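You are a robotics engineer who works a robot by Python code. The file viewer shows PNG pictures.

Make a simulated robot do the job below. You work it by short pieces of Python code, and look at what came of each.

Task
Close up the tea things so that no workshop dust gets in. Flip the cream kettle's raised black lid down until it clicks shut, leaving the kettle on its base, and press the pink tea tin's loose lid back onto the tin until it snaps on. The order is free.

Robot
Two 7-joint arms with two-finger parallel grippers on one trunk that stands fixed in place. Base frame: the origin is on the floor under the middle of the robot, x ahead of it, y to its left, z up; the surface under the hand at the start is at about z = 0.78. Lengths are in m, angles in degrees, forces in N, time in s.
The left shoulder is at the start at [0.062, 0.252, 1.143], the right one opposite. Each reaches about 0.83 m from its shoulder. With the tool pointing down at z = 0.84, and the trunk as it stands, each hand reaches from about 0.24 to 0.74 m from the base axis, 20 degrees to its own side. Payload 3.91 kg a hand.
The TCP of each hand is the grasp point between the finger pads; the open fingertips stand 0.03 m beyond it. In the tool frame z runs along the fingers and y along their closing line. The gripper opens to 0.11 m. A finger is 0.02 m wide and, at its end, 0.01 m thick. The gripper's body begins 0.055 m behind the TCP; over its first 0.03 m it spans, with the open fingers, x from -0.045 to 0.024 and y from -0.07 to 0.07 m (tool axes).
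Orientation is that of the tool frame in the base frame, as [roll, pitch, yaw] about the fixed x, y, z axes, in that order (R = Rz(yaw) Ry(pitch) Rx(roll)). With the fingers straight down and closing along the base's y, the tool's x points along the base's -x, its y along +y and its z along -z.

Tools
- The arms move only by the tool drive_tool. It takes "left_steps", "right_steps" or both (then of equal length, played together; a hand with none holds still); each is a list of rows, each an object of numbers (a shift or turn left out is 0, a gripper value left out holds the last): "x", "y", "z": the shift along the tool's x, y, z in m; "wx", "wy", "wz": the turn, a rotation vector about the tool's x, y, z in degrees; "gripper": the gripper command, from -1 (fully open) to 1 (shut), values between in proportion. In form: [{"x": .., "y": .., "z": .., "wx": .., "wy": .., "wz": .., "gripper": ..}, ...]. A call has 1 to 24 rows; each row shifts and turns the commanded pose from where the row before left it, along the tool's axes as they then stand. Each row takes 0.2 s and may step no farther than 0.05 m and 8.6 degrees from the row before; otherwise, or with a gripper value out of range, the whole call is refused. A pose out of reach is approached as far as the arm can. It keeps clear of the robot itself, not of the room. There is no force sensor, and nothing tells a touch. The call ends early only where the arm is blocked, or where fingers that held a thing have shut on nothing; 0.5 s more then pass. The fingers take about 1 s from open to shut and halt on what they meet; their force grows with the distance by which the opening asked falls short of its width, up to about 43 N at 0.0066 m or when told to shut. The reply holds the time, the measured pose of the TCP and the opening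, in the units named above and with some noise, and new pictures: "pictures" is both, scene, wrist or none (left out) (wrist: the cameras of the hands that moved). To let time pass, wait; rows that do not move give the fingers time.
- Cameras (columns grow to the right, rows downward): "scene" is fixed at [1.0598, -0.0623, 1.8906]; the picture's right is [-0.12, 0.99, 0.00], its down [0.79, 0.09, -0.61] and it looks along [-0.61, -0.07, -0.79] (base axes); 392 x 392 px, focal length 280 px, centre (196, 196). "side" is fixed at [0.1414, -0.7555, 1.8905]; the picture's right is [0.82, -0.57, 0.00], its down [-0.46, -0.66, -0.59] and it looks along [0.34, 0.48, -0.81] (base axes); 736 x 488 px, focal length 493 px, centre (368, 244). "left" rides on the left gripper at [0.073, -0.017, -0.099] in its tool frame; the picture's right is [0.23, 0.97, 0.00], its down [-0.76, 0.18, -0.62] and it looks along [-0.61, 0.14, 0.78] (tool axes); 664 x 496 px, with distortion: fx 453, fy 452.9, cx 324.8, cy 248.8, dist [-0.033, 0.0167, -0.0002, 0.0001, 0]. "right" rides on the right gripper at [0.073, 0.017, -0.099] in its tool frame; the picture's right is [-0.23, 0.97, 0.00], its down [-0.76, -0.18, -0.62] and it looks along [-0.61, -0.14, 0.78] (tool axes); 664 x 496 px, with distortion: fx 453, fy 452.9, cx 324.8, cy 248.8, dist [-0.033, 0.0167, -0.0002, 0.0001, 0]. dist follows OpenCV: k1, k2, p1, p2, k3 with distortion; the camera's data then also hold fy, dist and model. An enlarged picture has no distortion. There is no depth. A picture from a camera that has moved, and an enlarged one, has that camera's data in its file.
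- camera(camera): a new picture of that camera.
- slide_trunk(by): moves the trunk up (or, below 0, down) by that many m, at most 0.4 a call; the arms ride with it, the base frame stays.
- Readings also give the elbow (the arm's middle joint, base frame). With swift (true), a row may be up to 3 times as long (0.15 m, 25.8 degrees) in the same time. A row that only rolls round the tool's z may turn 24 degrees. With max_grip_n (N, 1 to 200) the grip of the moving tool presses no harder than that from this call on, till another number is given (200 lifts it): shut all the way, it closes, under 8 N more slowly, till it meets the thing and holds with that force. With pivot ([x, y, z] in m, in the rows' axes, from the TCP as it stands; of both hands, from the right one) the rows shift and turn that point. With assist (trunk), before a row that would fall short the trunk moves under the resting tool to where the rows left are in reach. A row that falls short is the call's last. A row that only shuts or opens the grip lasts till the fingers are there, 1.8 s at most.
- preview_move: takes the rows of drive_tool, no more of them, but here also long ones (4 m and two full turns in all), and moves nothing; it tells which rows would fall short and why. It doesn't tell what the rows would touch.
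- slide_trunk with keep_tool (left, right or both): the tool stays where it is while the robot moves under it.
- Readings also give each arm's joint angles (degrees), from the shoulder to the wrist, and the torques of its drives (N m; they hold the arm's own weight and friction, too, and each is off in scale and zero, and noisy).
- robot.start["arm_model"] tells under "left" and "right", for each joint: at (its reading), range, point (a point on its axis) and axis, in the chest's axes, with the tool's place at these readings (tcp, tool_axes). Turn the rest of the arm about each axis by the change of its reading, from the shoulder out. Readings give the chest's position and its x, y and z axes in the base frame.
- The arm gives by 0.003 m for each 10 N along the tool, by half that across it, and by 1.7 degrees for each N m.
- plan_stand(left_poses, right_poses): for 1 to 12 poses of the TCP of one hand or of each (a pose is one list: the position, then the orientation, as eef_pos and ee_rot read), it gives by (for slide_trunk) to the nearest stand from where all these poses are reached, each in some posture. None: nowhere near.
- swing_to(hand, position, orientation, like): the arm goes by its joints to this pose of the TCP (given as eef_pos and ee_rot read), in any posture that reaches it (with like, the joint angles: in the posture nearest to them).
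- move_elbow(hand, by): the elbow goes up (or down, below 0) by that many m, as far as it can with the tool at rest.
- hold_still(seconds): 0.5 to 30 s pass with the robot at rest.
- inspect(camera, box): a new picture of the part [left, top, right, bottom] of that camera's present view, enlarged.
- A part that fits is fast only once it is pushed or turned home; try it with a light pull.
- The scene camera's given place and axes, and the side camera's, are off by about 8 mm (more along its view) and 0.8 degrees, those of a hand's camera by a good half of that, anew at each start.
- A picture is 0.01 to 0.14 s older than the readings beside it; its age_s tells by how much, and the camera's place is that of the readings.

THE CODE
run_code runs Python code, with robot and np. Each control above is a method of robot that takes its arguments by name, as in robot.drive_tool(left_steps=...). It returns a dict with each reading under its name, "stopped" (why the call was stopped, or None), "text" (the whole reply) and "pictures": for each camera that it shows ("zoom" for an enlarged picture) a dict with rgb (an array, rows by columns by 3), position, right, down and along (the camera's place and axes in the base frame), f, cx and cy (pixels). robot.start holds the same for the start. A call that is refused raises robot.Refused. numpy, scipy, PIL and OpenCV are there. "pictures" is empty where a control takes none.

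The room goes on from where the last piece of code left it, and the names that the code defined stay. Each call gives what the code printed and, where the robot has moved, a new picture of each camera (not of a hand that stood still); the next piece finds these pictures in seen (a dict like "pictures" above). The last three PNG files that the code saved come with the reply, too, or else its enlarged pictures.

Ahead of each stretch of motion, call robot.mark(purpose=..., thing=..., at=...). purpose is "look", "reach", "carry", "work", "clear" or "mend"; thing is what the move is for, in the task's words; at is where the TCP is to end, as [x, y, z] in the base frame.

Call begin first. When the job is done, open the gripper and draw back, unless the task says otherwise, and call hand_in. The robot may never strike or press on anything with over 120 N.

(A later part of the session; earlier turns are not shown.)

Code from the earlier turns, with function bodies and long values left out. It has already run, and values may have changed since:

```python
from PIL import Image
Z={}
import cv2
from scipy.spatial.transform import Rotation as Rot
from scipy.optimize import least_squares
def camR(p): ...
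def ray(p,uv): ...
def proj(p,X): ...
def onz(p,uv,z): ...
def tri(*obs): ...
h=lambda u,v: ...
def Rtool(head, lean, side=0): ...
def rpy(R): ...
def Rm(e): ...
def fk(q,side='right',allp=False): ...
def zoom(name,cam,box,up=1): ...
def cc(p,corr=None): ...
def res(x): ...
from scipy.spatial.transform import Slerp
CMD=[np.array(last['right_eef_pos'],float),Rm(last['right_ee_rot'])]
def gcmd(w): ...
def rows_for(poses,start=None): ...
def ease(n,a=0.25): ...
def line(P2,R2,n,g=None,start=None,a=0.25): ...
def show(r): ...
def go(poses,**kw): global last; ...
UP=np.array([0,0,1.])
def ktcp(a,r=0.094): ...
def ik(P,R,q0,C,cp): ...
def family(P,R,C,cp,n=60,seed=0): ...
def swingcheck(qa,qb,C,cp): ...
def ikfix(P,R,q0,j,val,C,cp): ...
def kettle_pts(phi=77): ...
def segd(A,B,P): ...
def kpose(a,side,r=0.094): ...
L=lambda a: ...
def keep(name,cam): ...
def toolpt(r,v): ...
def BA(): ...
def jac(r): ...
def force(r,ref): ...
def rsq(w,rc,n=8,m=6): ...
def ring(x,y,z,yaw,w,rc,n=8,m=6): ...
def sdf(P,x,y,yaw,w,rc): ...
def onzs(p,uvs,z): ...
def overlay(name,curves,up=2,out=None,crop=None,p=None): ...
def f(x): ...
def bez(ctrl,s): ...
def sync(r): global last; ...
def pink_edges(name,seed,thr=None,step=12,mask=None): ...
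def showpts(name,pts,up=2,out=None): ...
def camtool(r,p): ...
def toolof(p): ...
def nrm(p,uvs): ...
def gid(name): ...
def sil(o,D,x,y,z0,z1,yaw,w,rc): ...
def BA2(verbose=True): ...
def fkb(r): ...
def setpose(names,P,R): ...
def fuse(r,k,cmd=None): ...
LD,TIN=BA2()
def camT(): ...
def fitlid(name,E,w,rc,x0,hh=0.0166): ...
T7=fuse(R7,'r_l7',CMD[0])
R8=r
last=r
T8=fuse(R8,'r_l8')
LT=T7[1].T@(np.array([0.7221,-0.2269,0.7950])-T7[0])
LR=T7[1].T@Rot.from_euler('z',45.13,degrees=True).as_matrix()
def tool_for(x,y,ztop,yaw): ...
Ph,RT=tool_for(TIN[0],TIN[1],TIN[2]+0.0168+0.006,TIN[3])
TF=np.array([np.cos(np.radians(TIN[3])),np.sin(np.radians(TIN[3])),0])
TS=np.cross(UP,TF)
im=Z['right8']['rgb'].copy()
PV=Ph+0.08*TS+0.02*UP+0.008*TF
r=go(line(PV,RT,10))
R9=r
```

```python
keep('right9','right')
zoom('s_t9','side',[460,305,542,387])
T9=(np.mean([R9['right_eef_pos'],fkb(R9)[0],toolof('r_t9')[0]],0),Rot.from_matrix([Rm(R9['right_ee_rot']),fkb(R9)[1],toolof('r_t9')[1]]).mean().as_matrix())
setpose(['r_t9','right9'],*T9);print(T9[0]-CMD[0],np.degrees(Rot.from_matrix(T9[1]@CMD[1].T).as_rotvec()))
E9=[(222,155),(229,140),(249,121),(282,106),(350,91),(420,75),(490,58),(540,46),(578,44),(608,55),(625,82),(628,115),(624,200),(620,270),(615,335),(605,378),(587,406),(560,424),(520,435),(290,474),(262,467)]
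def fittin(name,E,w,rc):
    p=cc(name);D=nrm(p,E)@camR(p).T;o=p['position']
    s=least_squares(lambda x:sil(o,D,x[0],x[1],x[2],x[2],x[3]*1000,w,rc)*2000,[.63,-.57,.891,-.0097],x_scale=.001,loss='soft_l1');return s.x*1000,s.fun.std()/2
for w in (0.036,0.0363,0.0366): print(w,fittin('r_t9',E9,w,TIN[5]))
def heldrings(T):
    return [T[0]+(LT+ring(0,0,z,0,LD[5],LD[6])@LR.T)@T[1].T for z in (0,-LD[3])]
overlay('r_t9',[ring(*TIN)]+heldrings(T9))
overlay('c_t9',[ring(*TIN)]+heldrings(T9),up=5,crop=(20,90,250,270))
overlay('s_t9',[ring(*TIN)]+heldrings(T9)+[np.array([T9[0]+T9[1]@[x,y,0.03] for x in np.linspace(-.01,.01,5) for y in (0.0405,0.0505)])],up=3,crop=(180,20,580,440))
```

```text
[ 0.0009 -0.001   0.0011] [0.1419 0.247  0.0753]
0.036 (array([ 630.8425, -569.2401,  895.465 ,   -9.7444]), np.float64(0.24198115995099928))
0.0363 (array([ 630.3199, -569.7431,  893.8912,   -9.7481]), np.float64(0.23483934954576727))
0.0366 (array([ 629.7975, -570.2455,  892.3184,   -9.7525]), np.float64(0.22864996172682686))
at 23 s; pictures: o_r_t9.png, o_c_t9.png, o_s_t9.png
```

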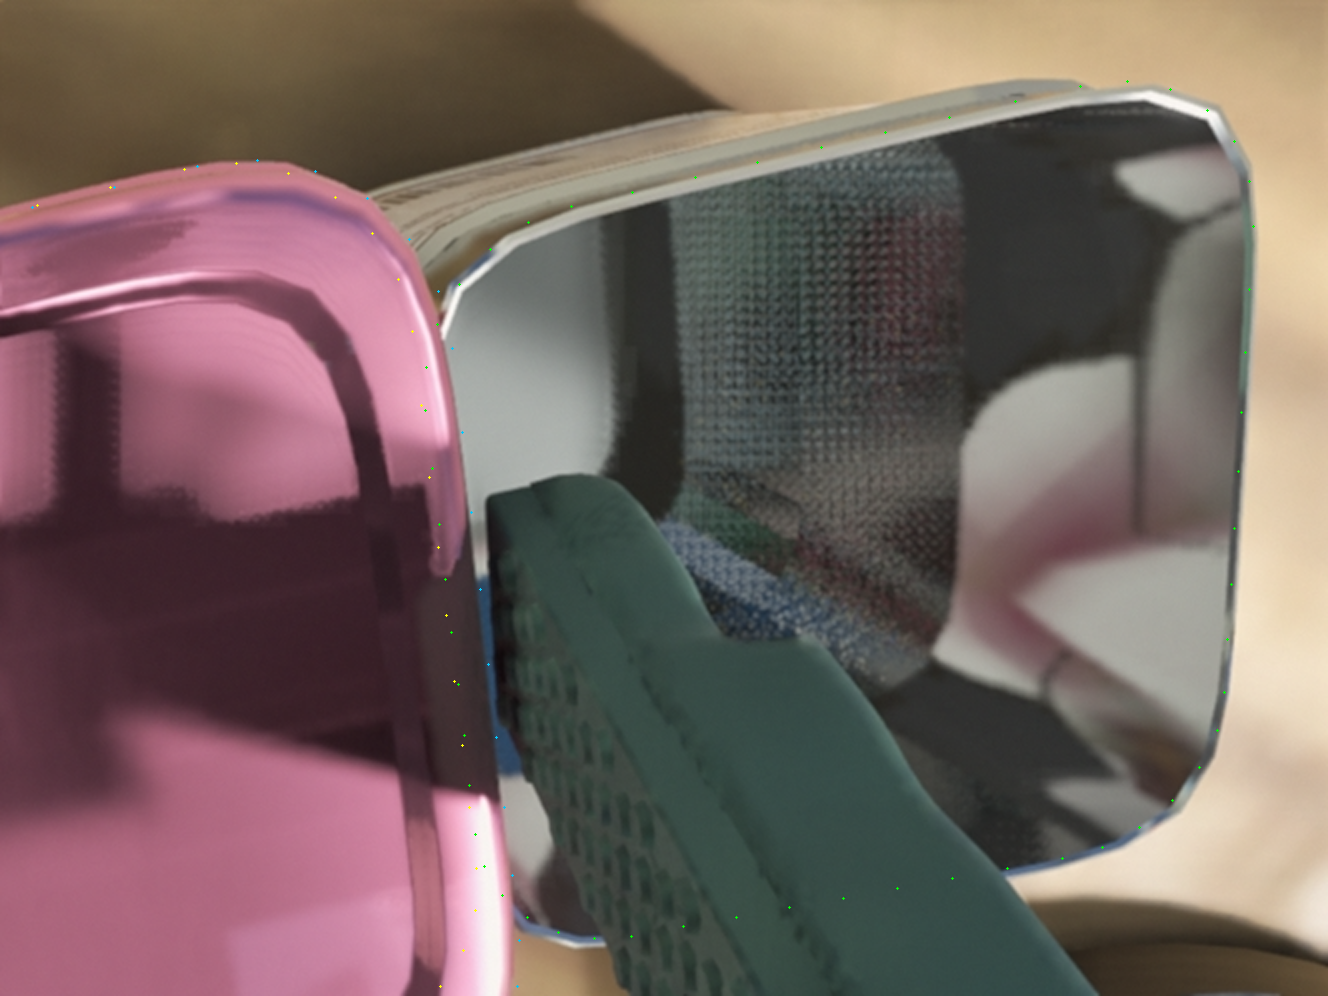

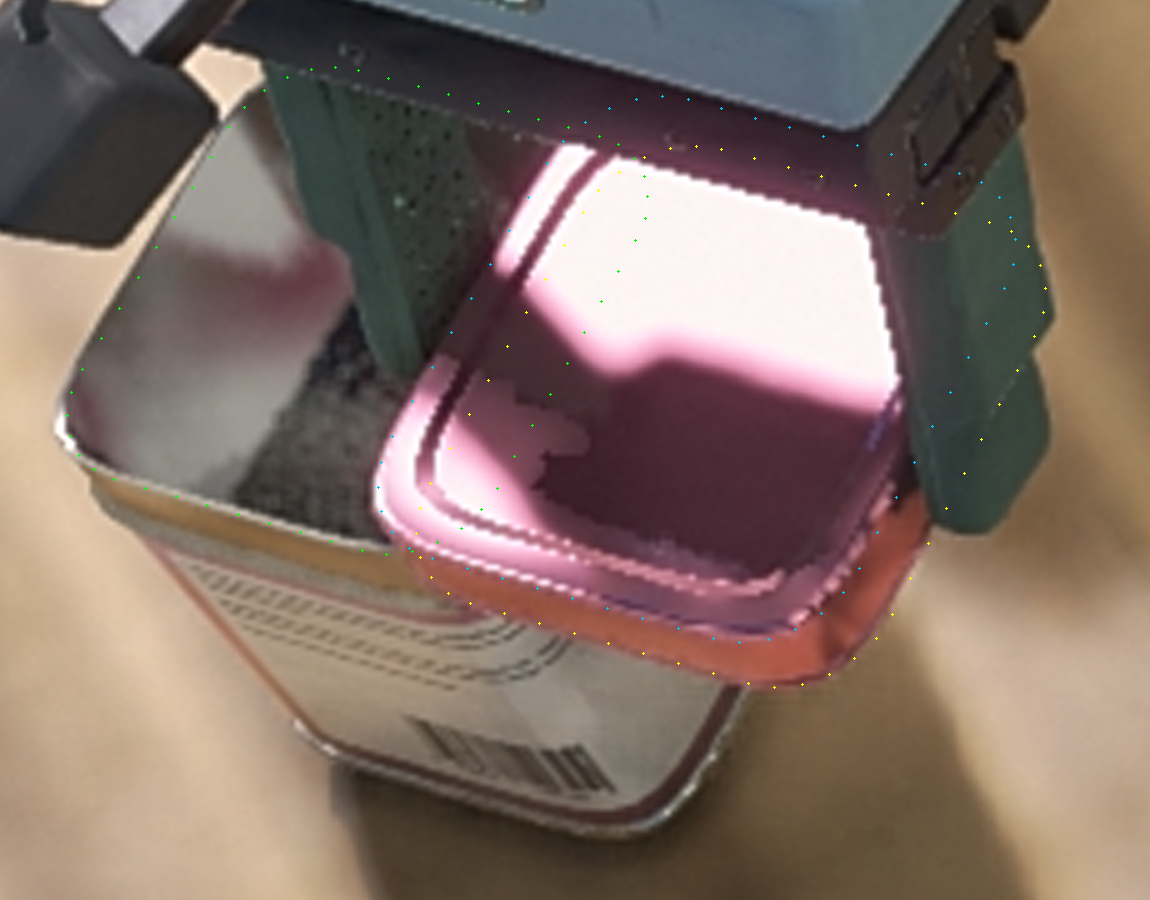

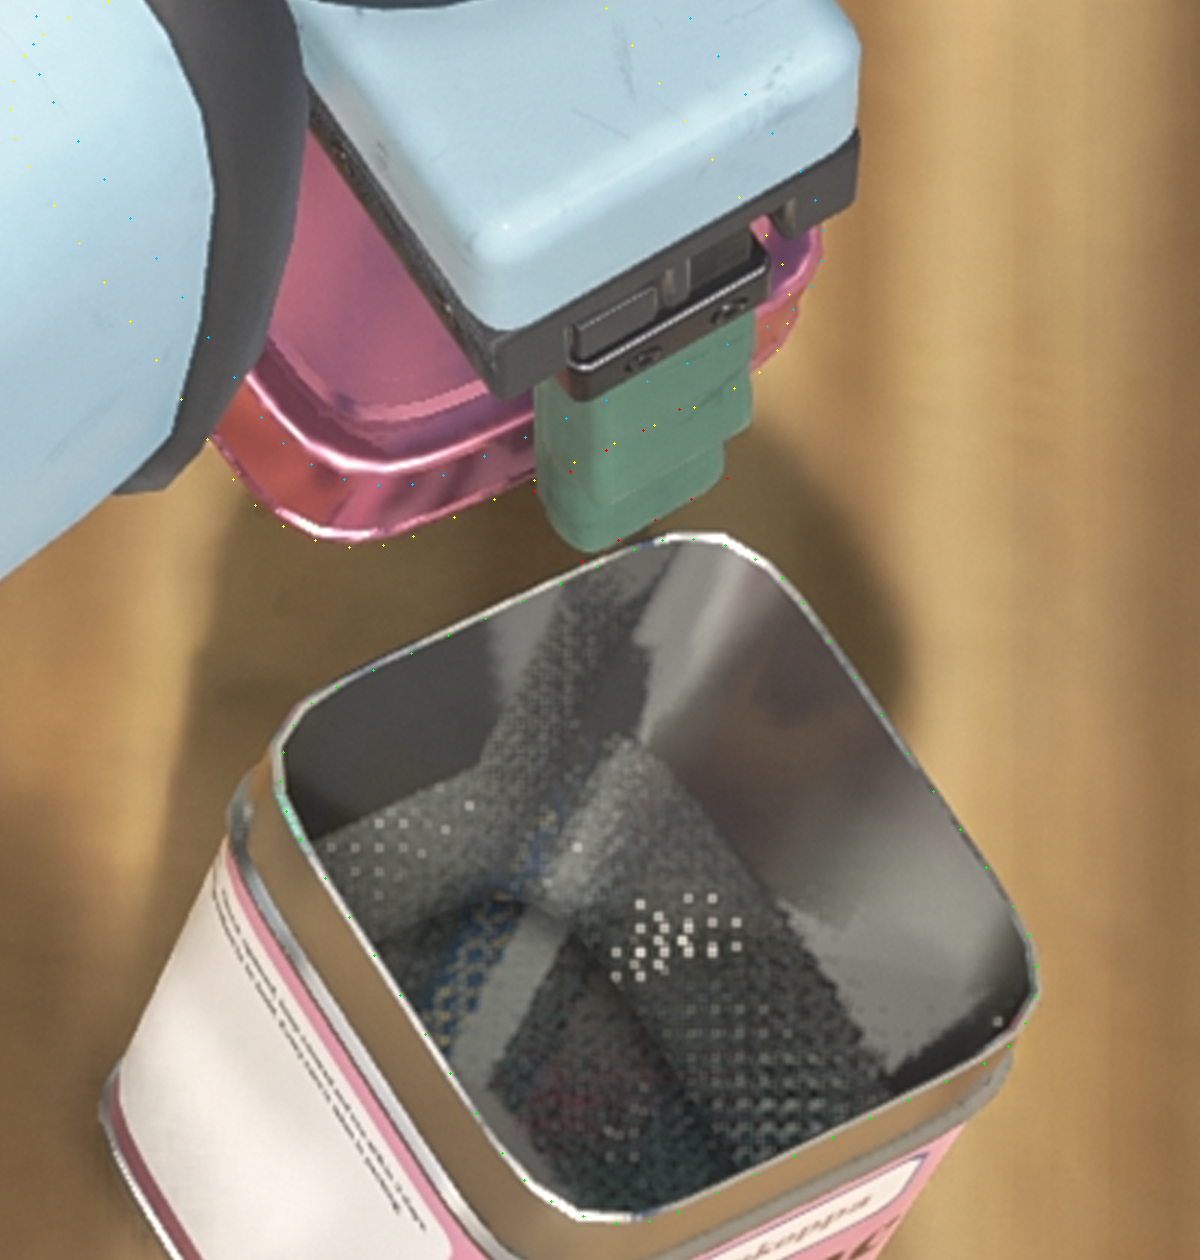

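```python
CMD[0],CMD[1]=T9[0].copy(),T9[1].copy()
TN=[0.6298,-0.5704,0.892,-9.75]
Ph,RT=tool_for(TN[0],TN[1],TN[2]+0.0168+0.005,TN[3])
sl=Slerp([0,1],Rot.from_matrix([CMD[1],RT]))
r=go([(bez([CMD[0],Ph+0.014*UP,Ph],s),sl(min(s,1)).as_matrix()) for s in ease(6)]);R10=r
zoom('r_t10','right',[130,0,530,300])
zoom('c_t10','scene',[50,228,116,294])
zoom('s_t10','side',[455,320,545,410])
def avgpose(r,k): return (np.mean([r['right_eef_pos'],fkb(r)[0],toolof(k)[0]],0),Rot.from_matrix([Rm(r['right_ee_rot']),fkb(r)[1],toolof(k)[1]]).mean().as_matrix())
T10=avgpose(r,'r_t10');print((T10[0]-CMD[0])*1000,np.degrees(Rot.from_matrix(T10[1]@CMD[1].T).as_rotvec()))
setpose(['r_t10'],*CMD)
overlay('r_t10',[ring(*TIN),ring(TIN[0],TIN[1],0.78,TIN[3],0.0372,0.015)])
overlay('c_t10',[ring(*TIN)]+heldrings(CMD),up=5,crop=(60,70,310,310))
overlay('s_t10',[ring(*TIN)]+heldrings(CMD),up=2)
```

```text
stopped None t 24.8 P [ 0.6235 -0.5688  0.9316] dP mm [ 0.145   0.5227 -0.3718] dR [-0.198  -0.2175 -0.0056] w 0.0809
  q [102.6, 55.4, -73.6, 52.8, -101.3, 75.2, 6.1] tau [14.13, 2.47, 6.03, 0.43, 0.07, -0.41, -0.06] elbow [0.2722, -0.5105, 1.1136] chest [0.0417, 0.0007, 1.1623]
[ 0.5783  0.8812 -0.5169] [-0.2026 -0.2635  0.0147]
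at 25 s; pictures: scene, right, side, o_r_t10.png, o_c_t10.png, o_s_t10.png
```

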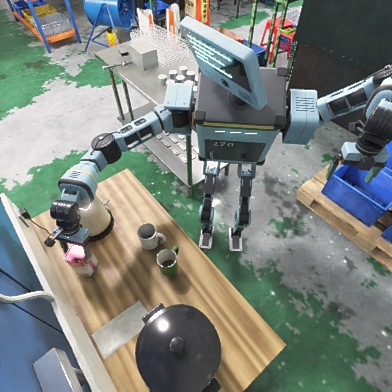

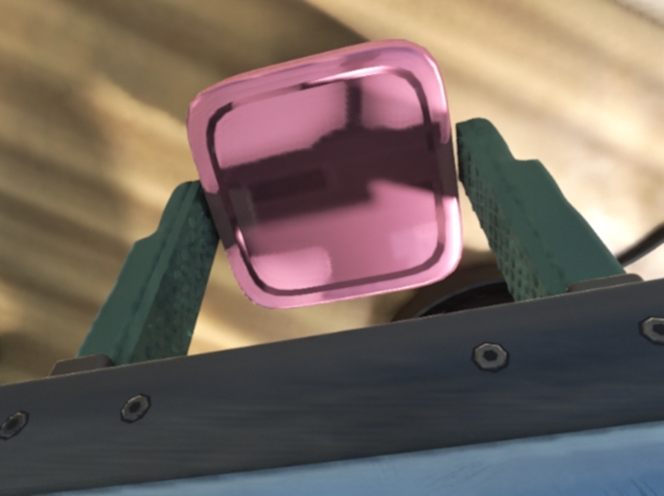

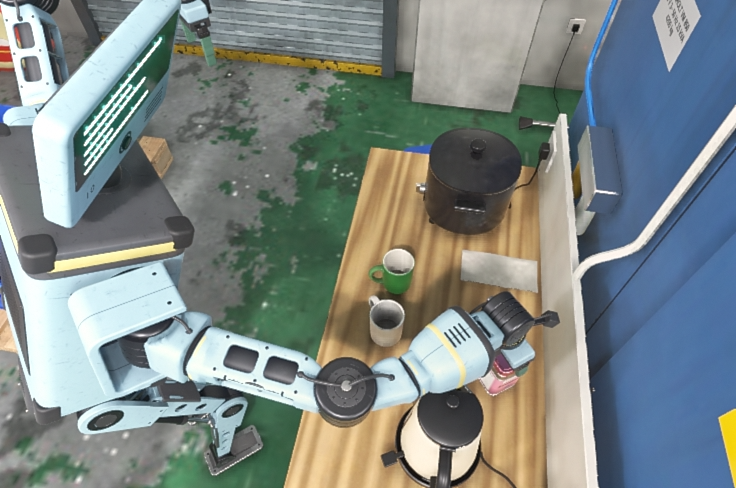

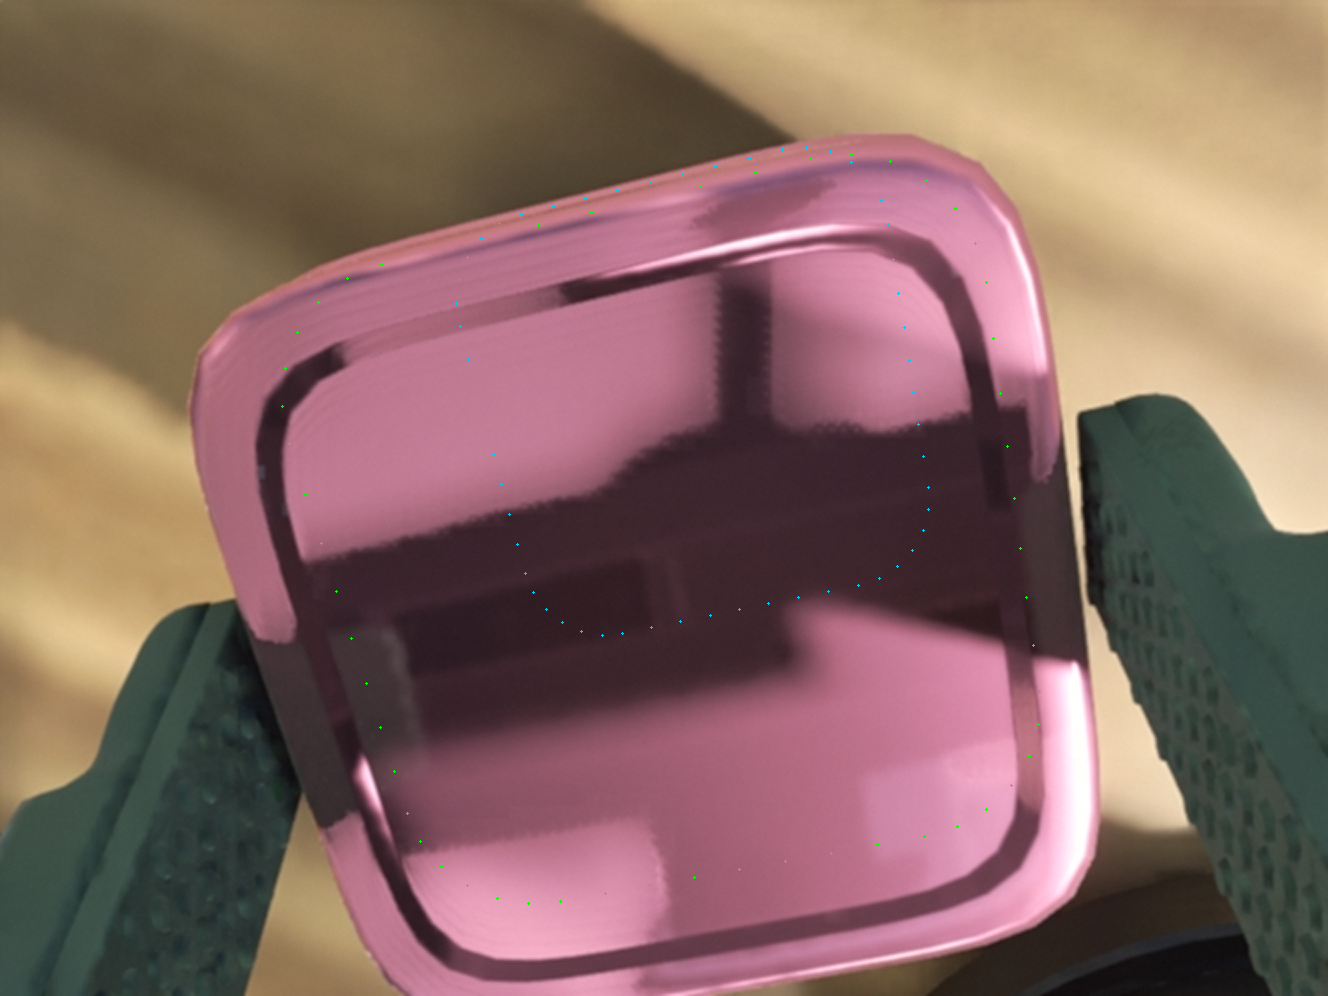

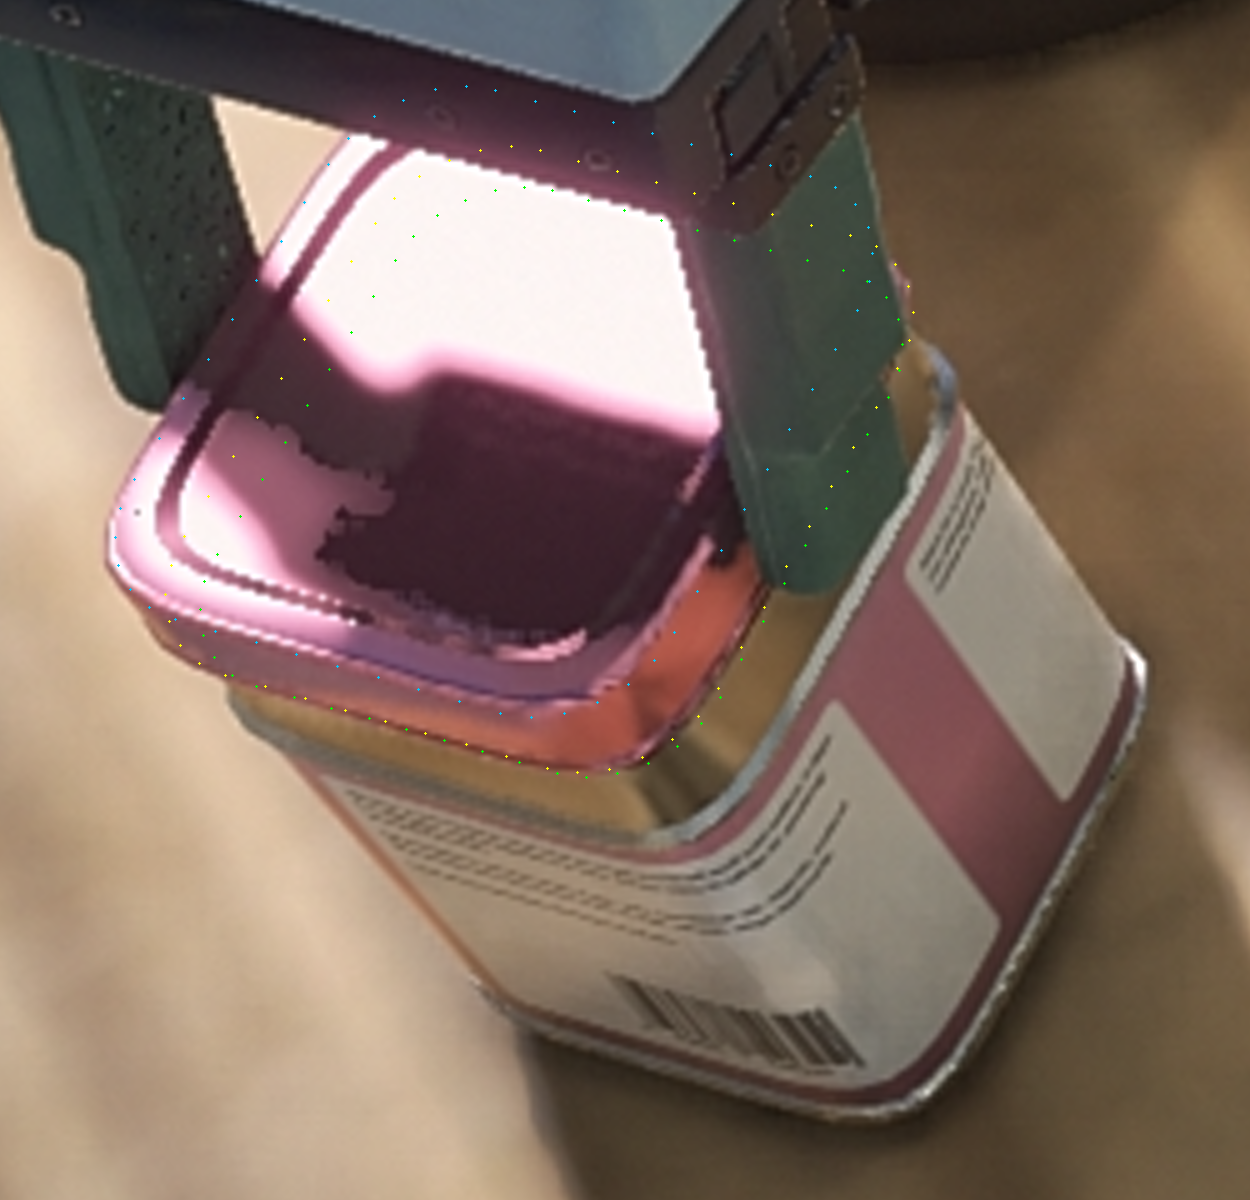

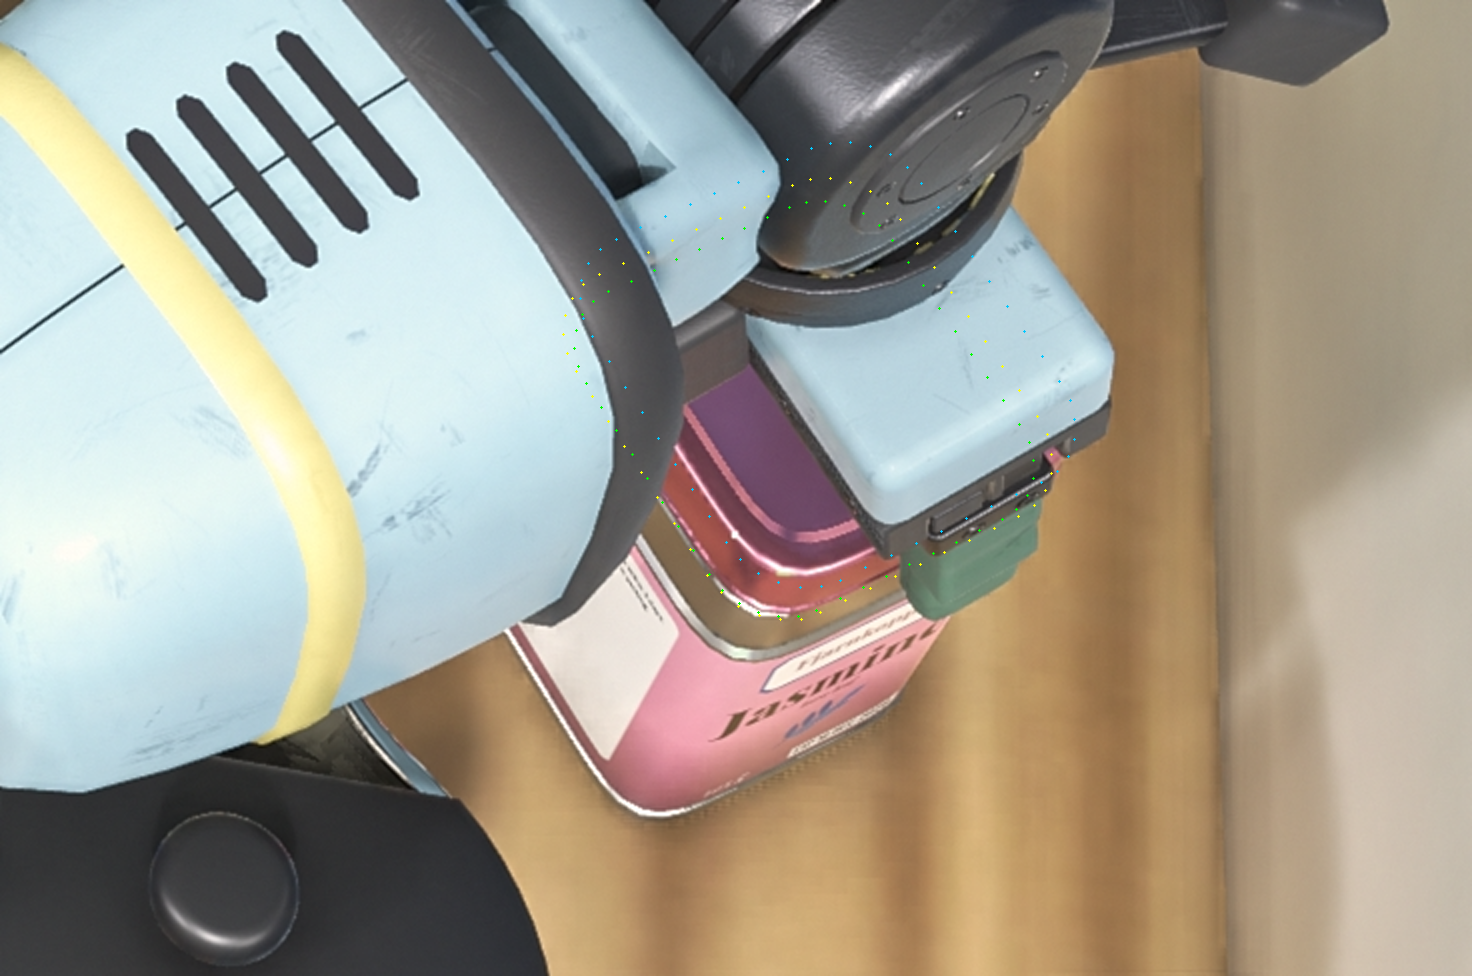

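```python
robot.mark(purpose='work',thing="the pink tea tin's lid, onto the tin",at=L(Ph-0.021*UP))
P0=Ph+np.array([0.0002,0,0])
r=go([(P0-d*UP,RT) for d in (0.004,0.008,0.012,0.016)]);print(force(r,R10))
zoom('r_t11','right',[130,0,530,300])
zoom('c_t11','scene',[50,228,116,294])
zoom('s_t11','side',[455,320,545,410])
T=avgpose(r,'r_t11');print((T[0]-CMD[0])*1000)
overlay('c_t11',heldrings(CMD),up=4,crop=(60,70,310,310),out='c_t11')
overlay('s_t11',heldrings(CMD),up=3,crop=(230,170,570,430),out='s_t11')
```

```text
stopped None t 25.9 P [ 0.6242 -0.5677  0.9159] dP mm [ 0.645   1.6227 -0.0718] dR [-0.198  -0.2175 -0.0056] w 0.0809
  q [101.1, 55.0, -73.7, 52.2, -101.2, 73.5, 5.9] tau [13.75, 2.5, 5.65, 0.36, 0.01, -0.39, -0.1] elbow [0.2691, -0.5085, 1.1129] chest [0.0418, 0.0007, 1.1623]
[ 0.0483 -0.1809 -0.815 ]
[0.7709 1.2548 0.4304]
at 26 s; pictures: scene, right, side, r_t11.png, c_t11.png, s_t11.png
```

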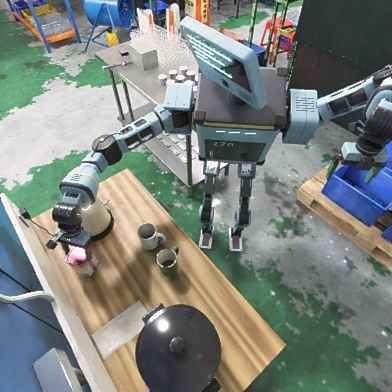

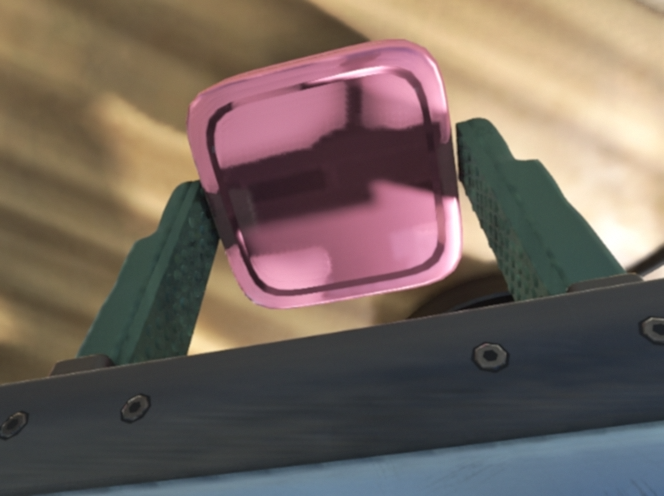

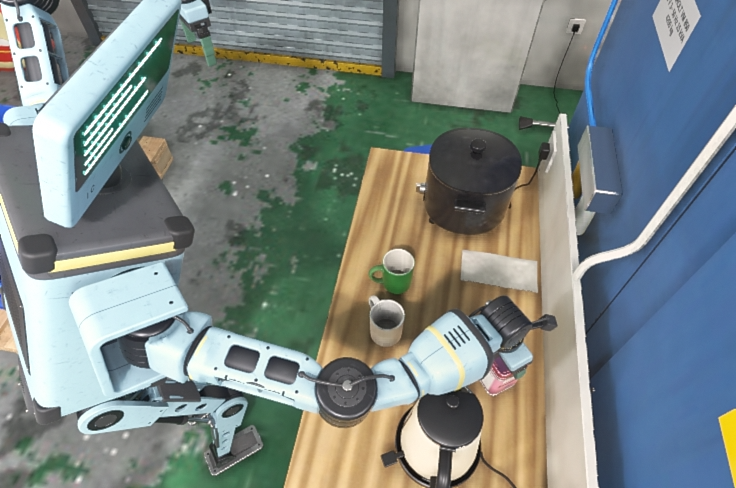

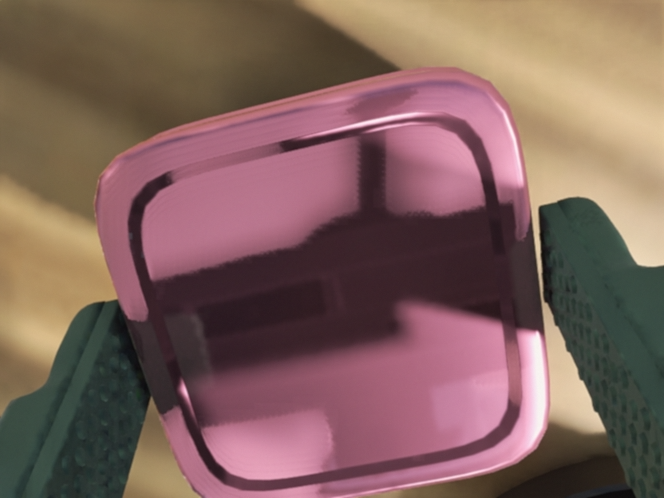

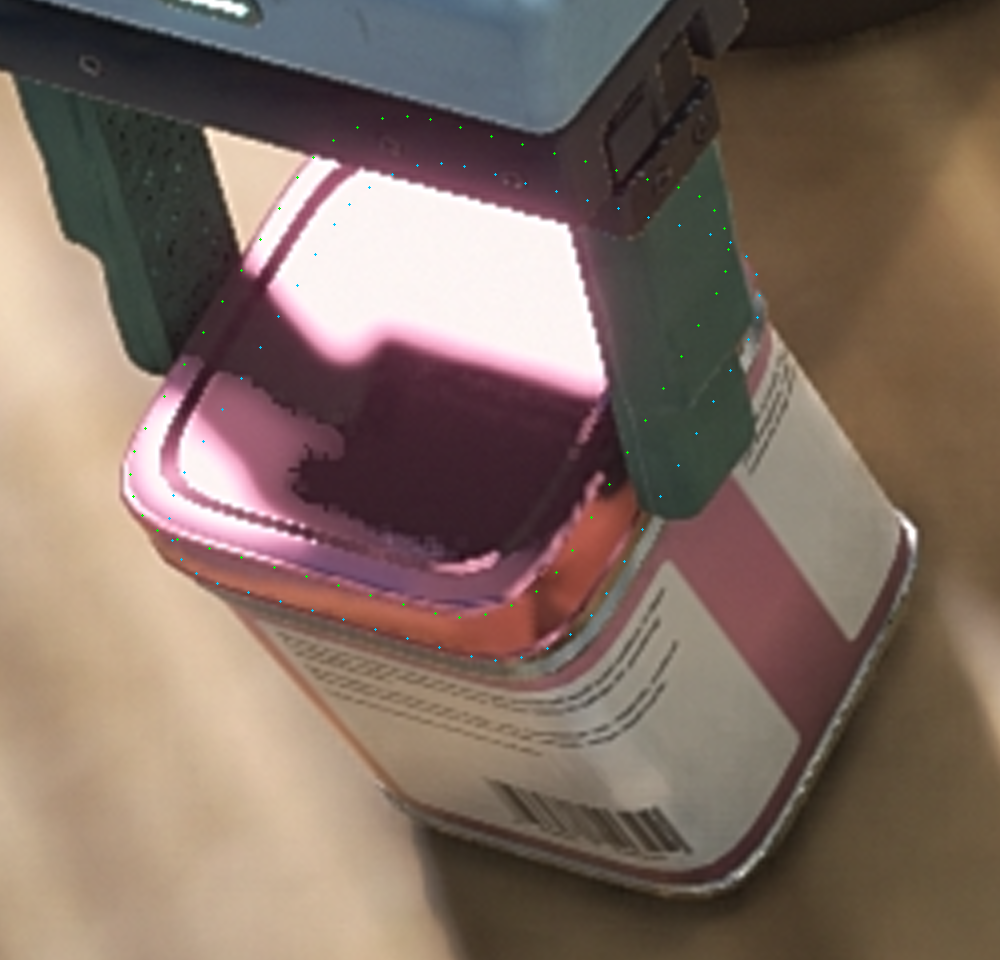

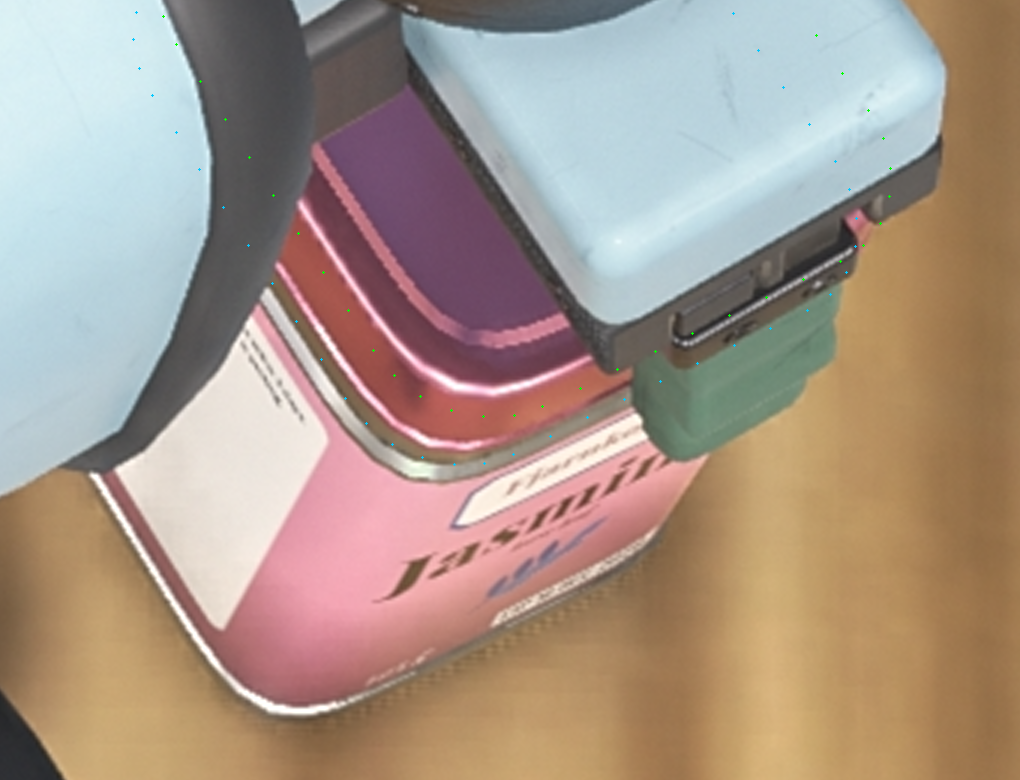

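```python
R11=last
r=go([(P0-d*UP,RT,1.0) for d in (0.020,0.024,0.028,0.032)],max_grip_n=40);print(force(r,R11))
def looks(tag):
    zoom('r_t'+tag,'right',[130,10,530,310])
    zoom('c_t'+tag,'scene',[50,228,116,294])
    zoom('s_t'+tag,'side',[455,320,545,410])
    T=avgpose(last,'r_t'+tag);print(T[0],(T[0]-CMD[0])*1000)
    overlay('c_t'+tag,[],up=4,crop=(60,70,310,310),out='c_t'+tag)
    overlay('s_t'+tag,[],up=3,crop=(230,170,570,430),out='s_t'+tag)
looks('12')
```

```text
stopped None t 27.0 P [ 0.6229 -0.5677  0.9115] dP mm [-0.655   1.6227 11.5282] dR [-0.1529 -0.5292 -0.0794] w 0.0804
  q [100.3, 54.6, -73.5, 51.1, -101.0, 72.5, 5.3] tau [5.79, 0.93, 1.47, 0.16, 0.17, 0.24, -0.03] elbow [0.2711, -0.5087, 1.1079] chest [0.0391, 0.0006, 1.1643]
[ -0.2742   1.011  -14.0459]
[ 0.6232 -0.5693  0.9118] [-0.3176  0.0523 11.7811]
at 27 s; pictures: scene, right, side, r_t12.png, c_t12.png, s_t12.png
```

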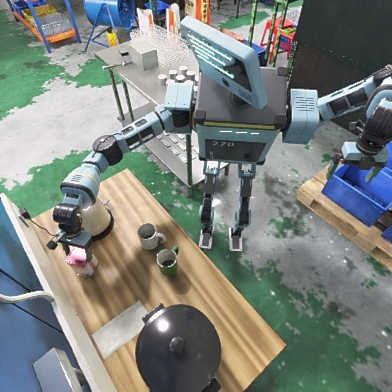

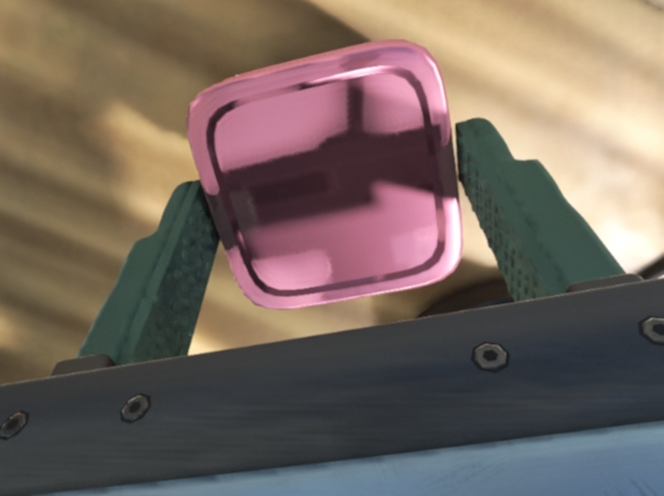

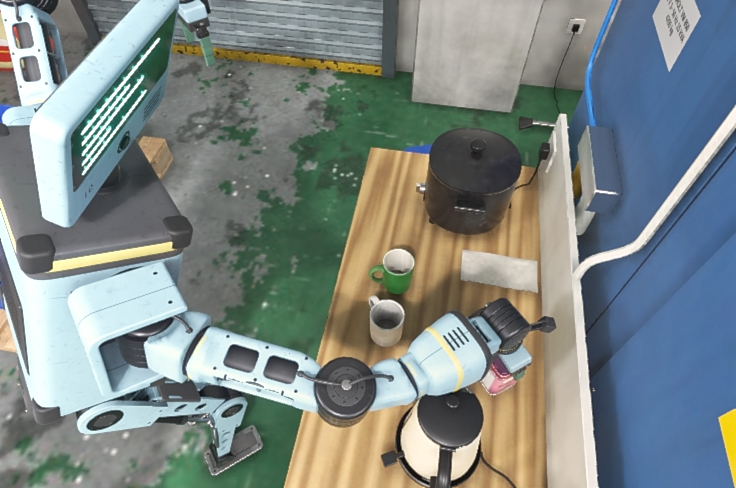

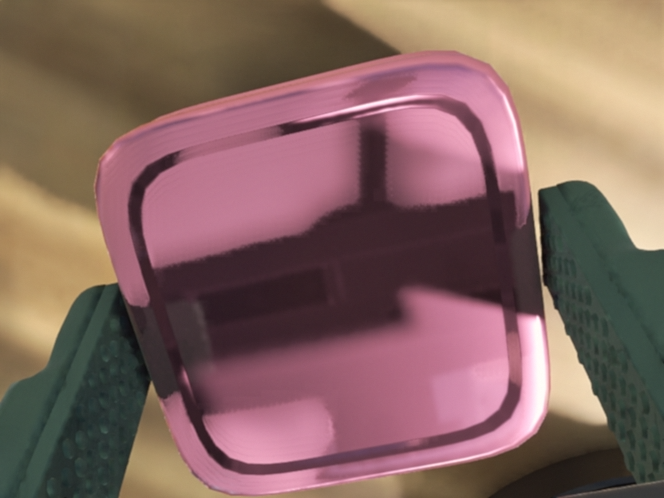

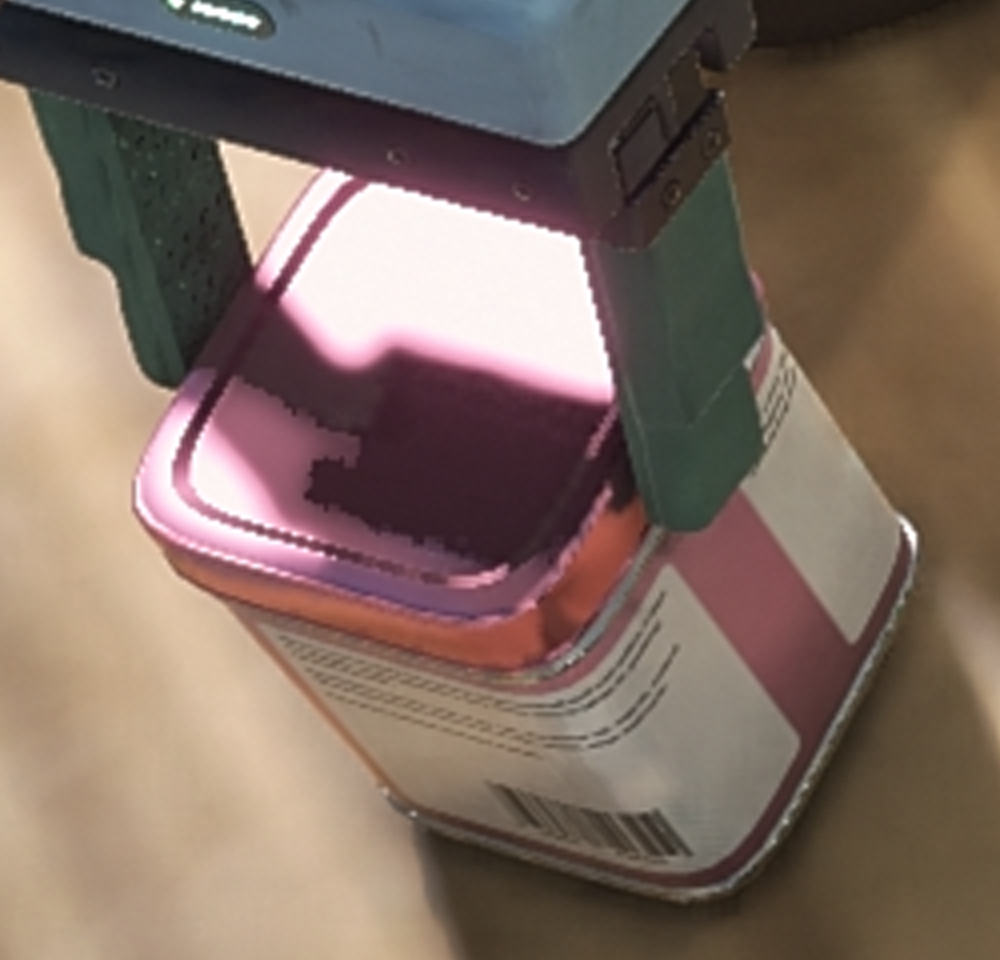

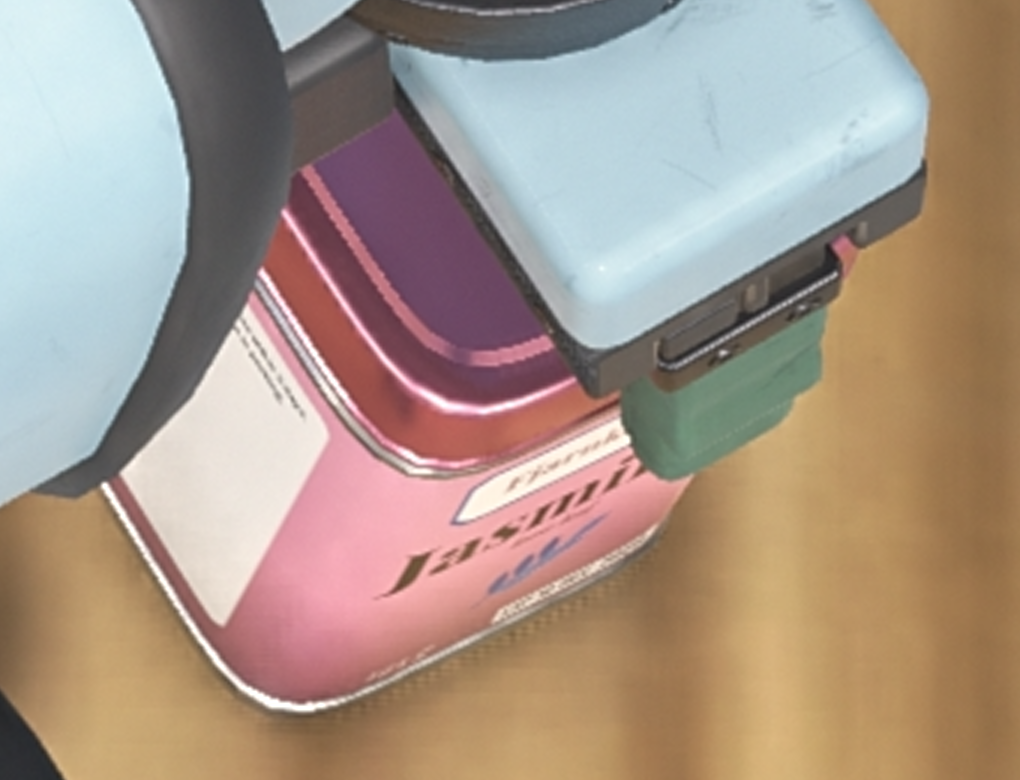

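```python
r=go([(P0-d*UP,RT,1.0) for d in (0.036,0.041,0.046)]);print(force(r,R11))
looks('13')
```

```text
stopped None t 28.1 P [ 0.6231 -0.5677  0.9072] dP mm [-0.455   1.6227 21.2282] dR [-0.2589 -1.7283 -0.1524] w 0.0805
  q [99.4, 54.9, -73.2, 51.7, -101.1, 70.9, 5.7] tau [-1.18, -0.51, -3.02, -0.71, 0.25, 1.12, -0.09] elbow [0.2667, -0.508, 1.1058] chest [0.0393, 0.0032, 1.1626]
[ -0.1805   1.1061 -27.0456]
[ 0.6241 -0.5684  0.907 ] [ 0.5582  0.9445 21.0424]
at 28 s; pictures: scene, right, side, r_t13.png, c_t13.png, s_t13.png
```

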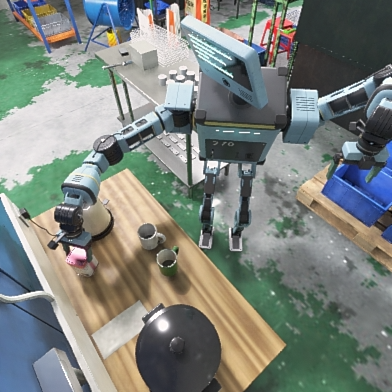

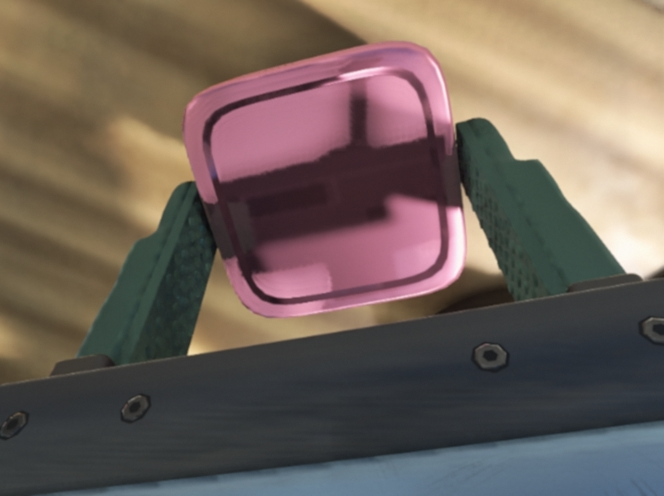

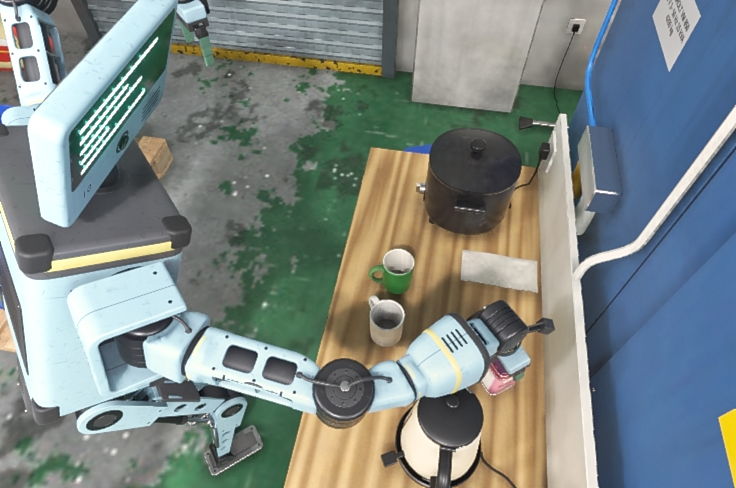

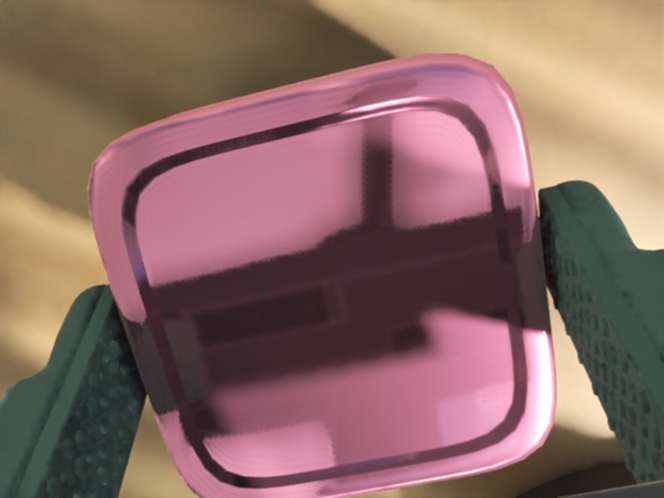

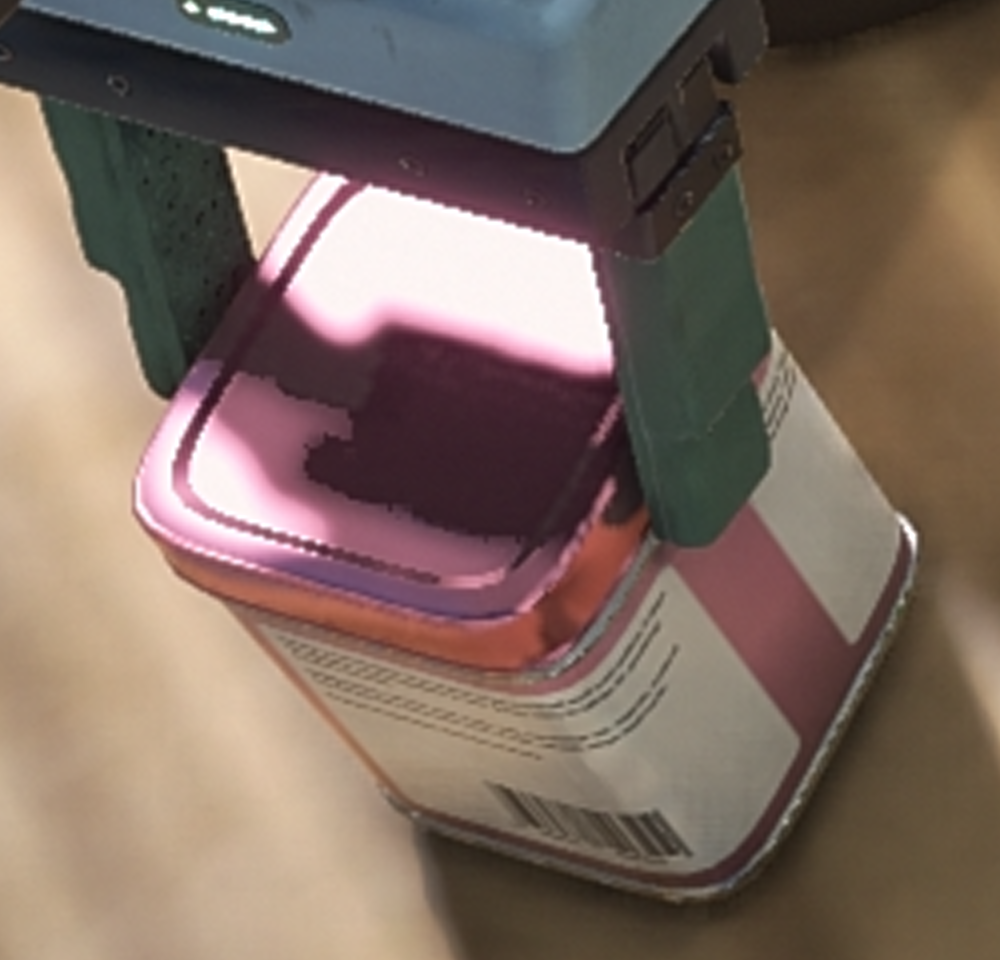

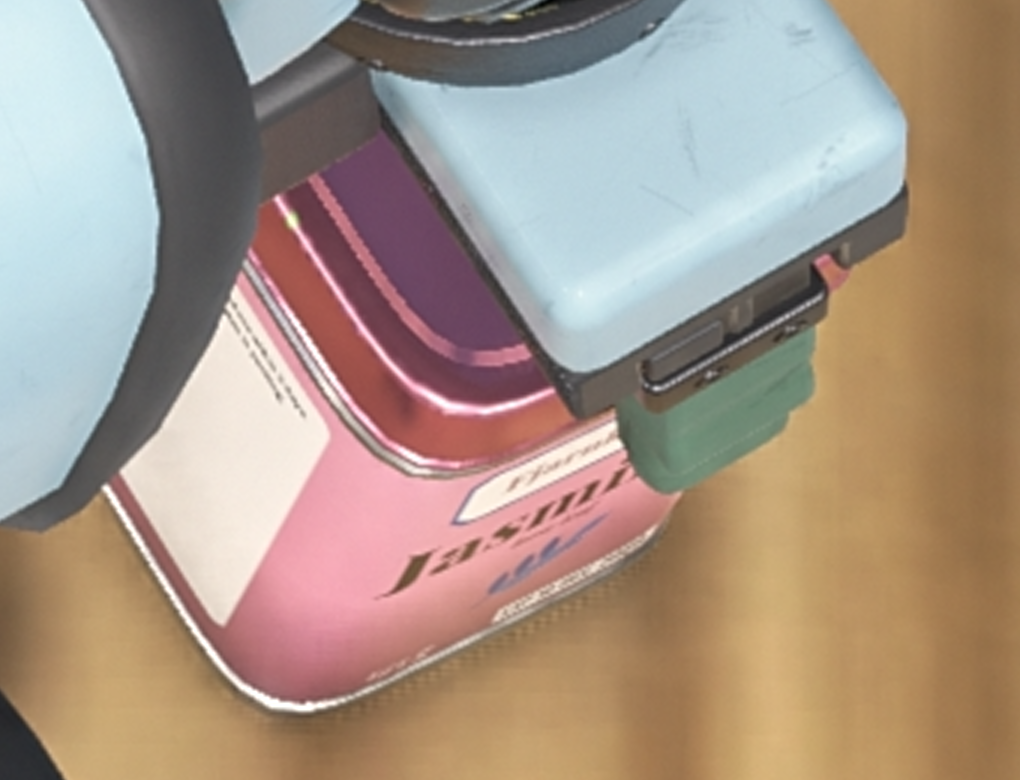

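```python
robot.mark(purpose='work',thing="the pink tea tin's lid, light pull to check it",at=L(P0-0.018*UP))
RT2=Rot.from_rotvec(np.radians([-0.1,-1.3,-0.1])).as_matrix()@RT
Ps=P0-0.025*UP+np.array([-0.0003,0,0])
sl=Slerp([0,1],Rot.from_matrix([RT,RT2]))
r=go([(Ps+d*UP,sl(s).as_matrix(),1.0) for d,s in ((-0.015,0.3),(-0.007,0.7),(0,1),(0.004,1),(0.007,1))]);print(force(r,R11))
looks('14')
```

```text
stopped None t 29.5 P [ 0.6243 -0.5692  0.9136] dP mm [ 1.045   0.1227 -0.3718] dR [-0.1083 -0.1325 -0.0536] w 0.0808
  q [100.2, 55.7, -73.1, 53.3, -101.5, 72.1, 6.5] tau [15.56, 2.84, 7.05, 0.65, -0.01, -0.37, -0.07] elbow [0.2666, -0.5113, 1.1098] chest [0.0418, 0.0002, 1.1622]
[-0.9849  0.4673  3.952 ]
[ 0.6244 -0.5697  0.9134] [ 1.177  -0.3374 -0.5917]
at 30 s; pictures: scene, right, left, side, r_t14.png, c_t14.png, s_t14.png
```

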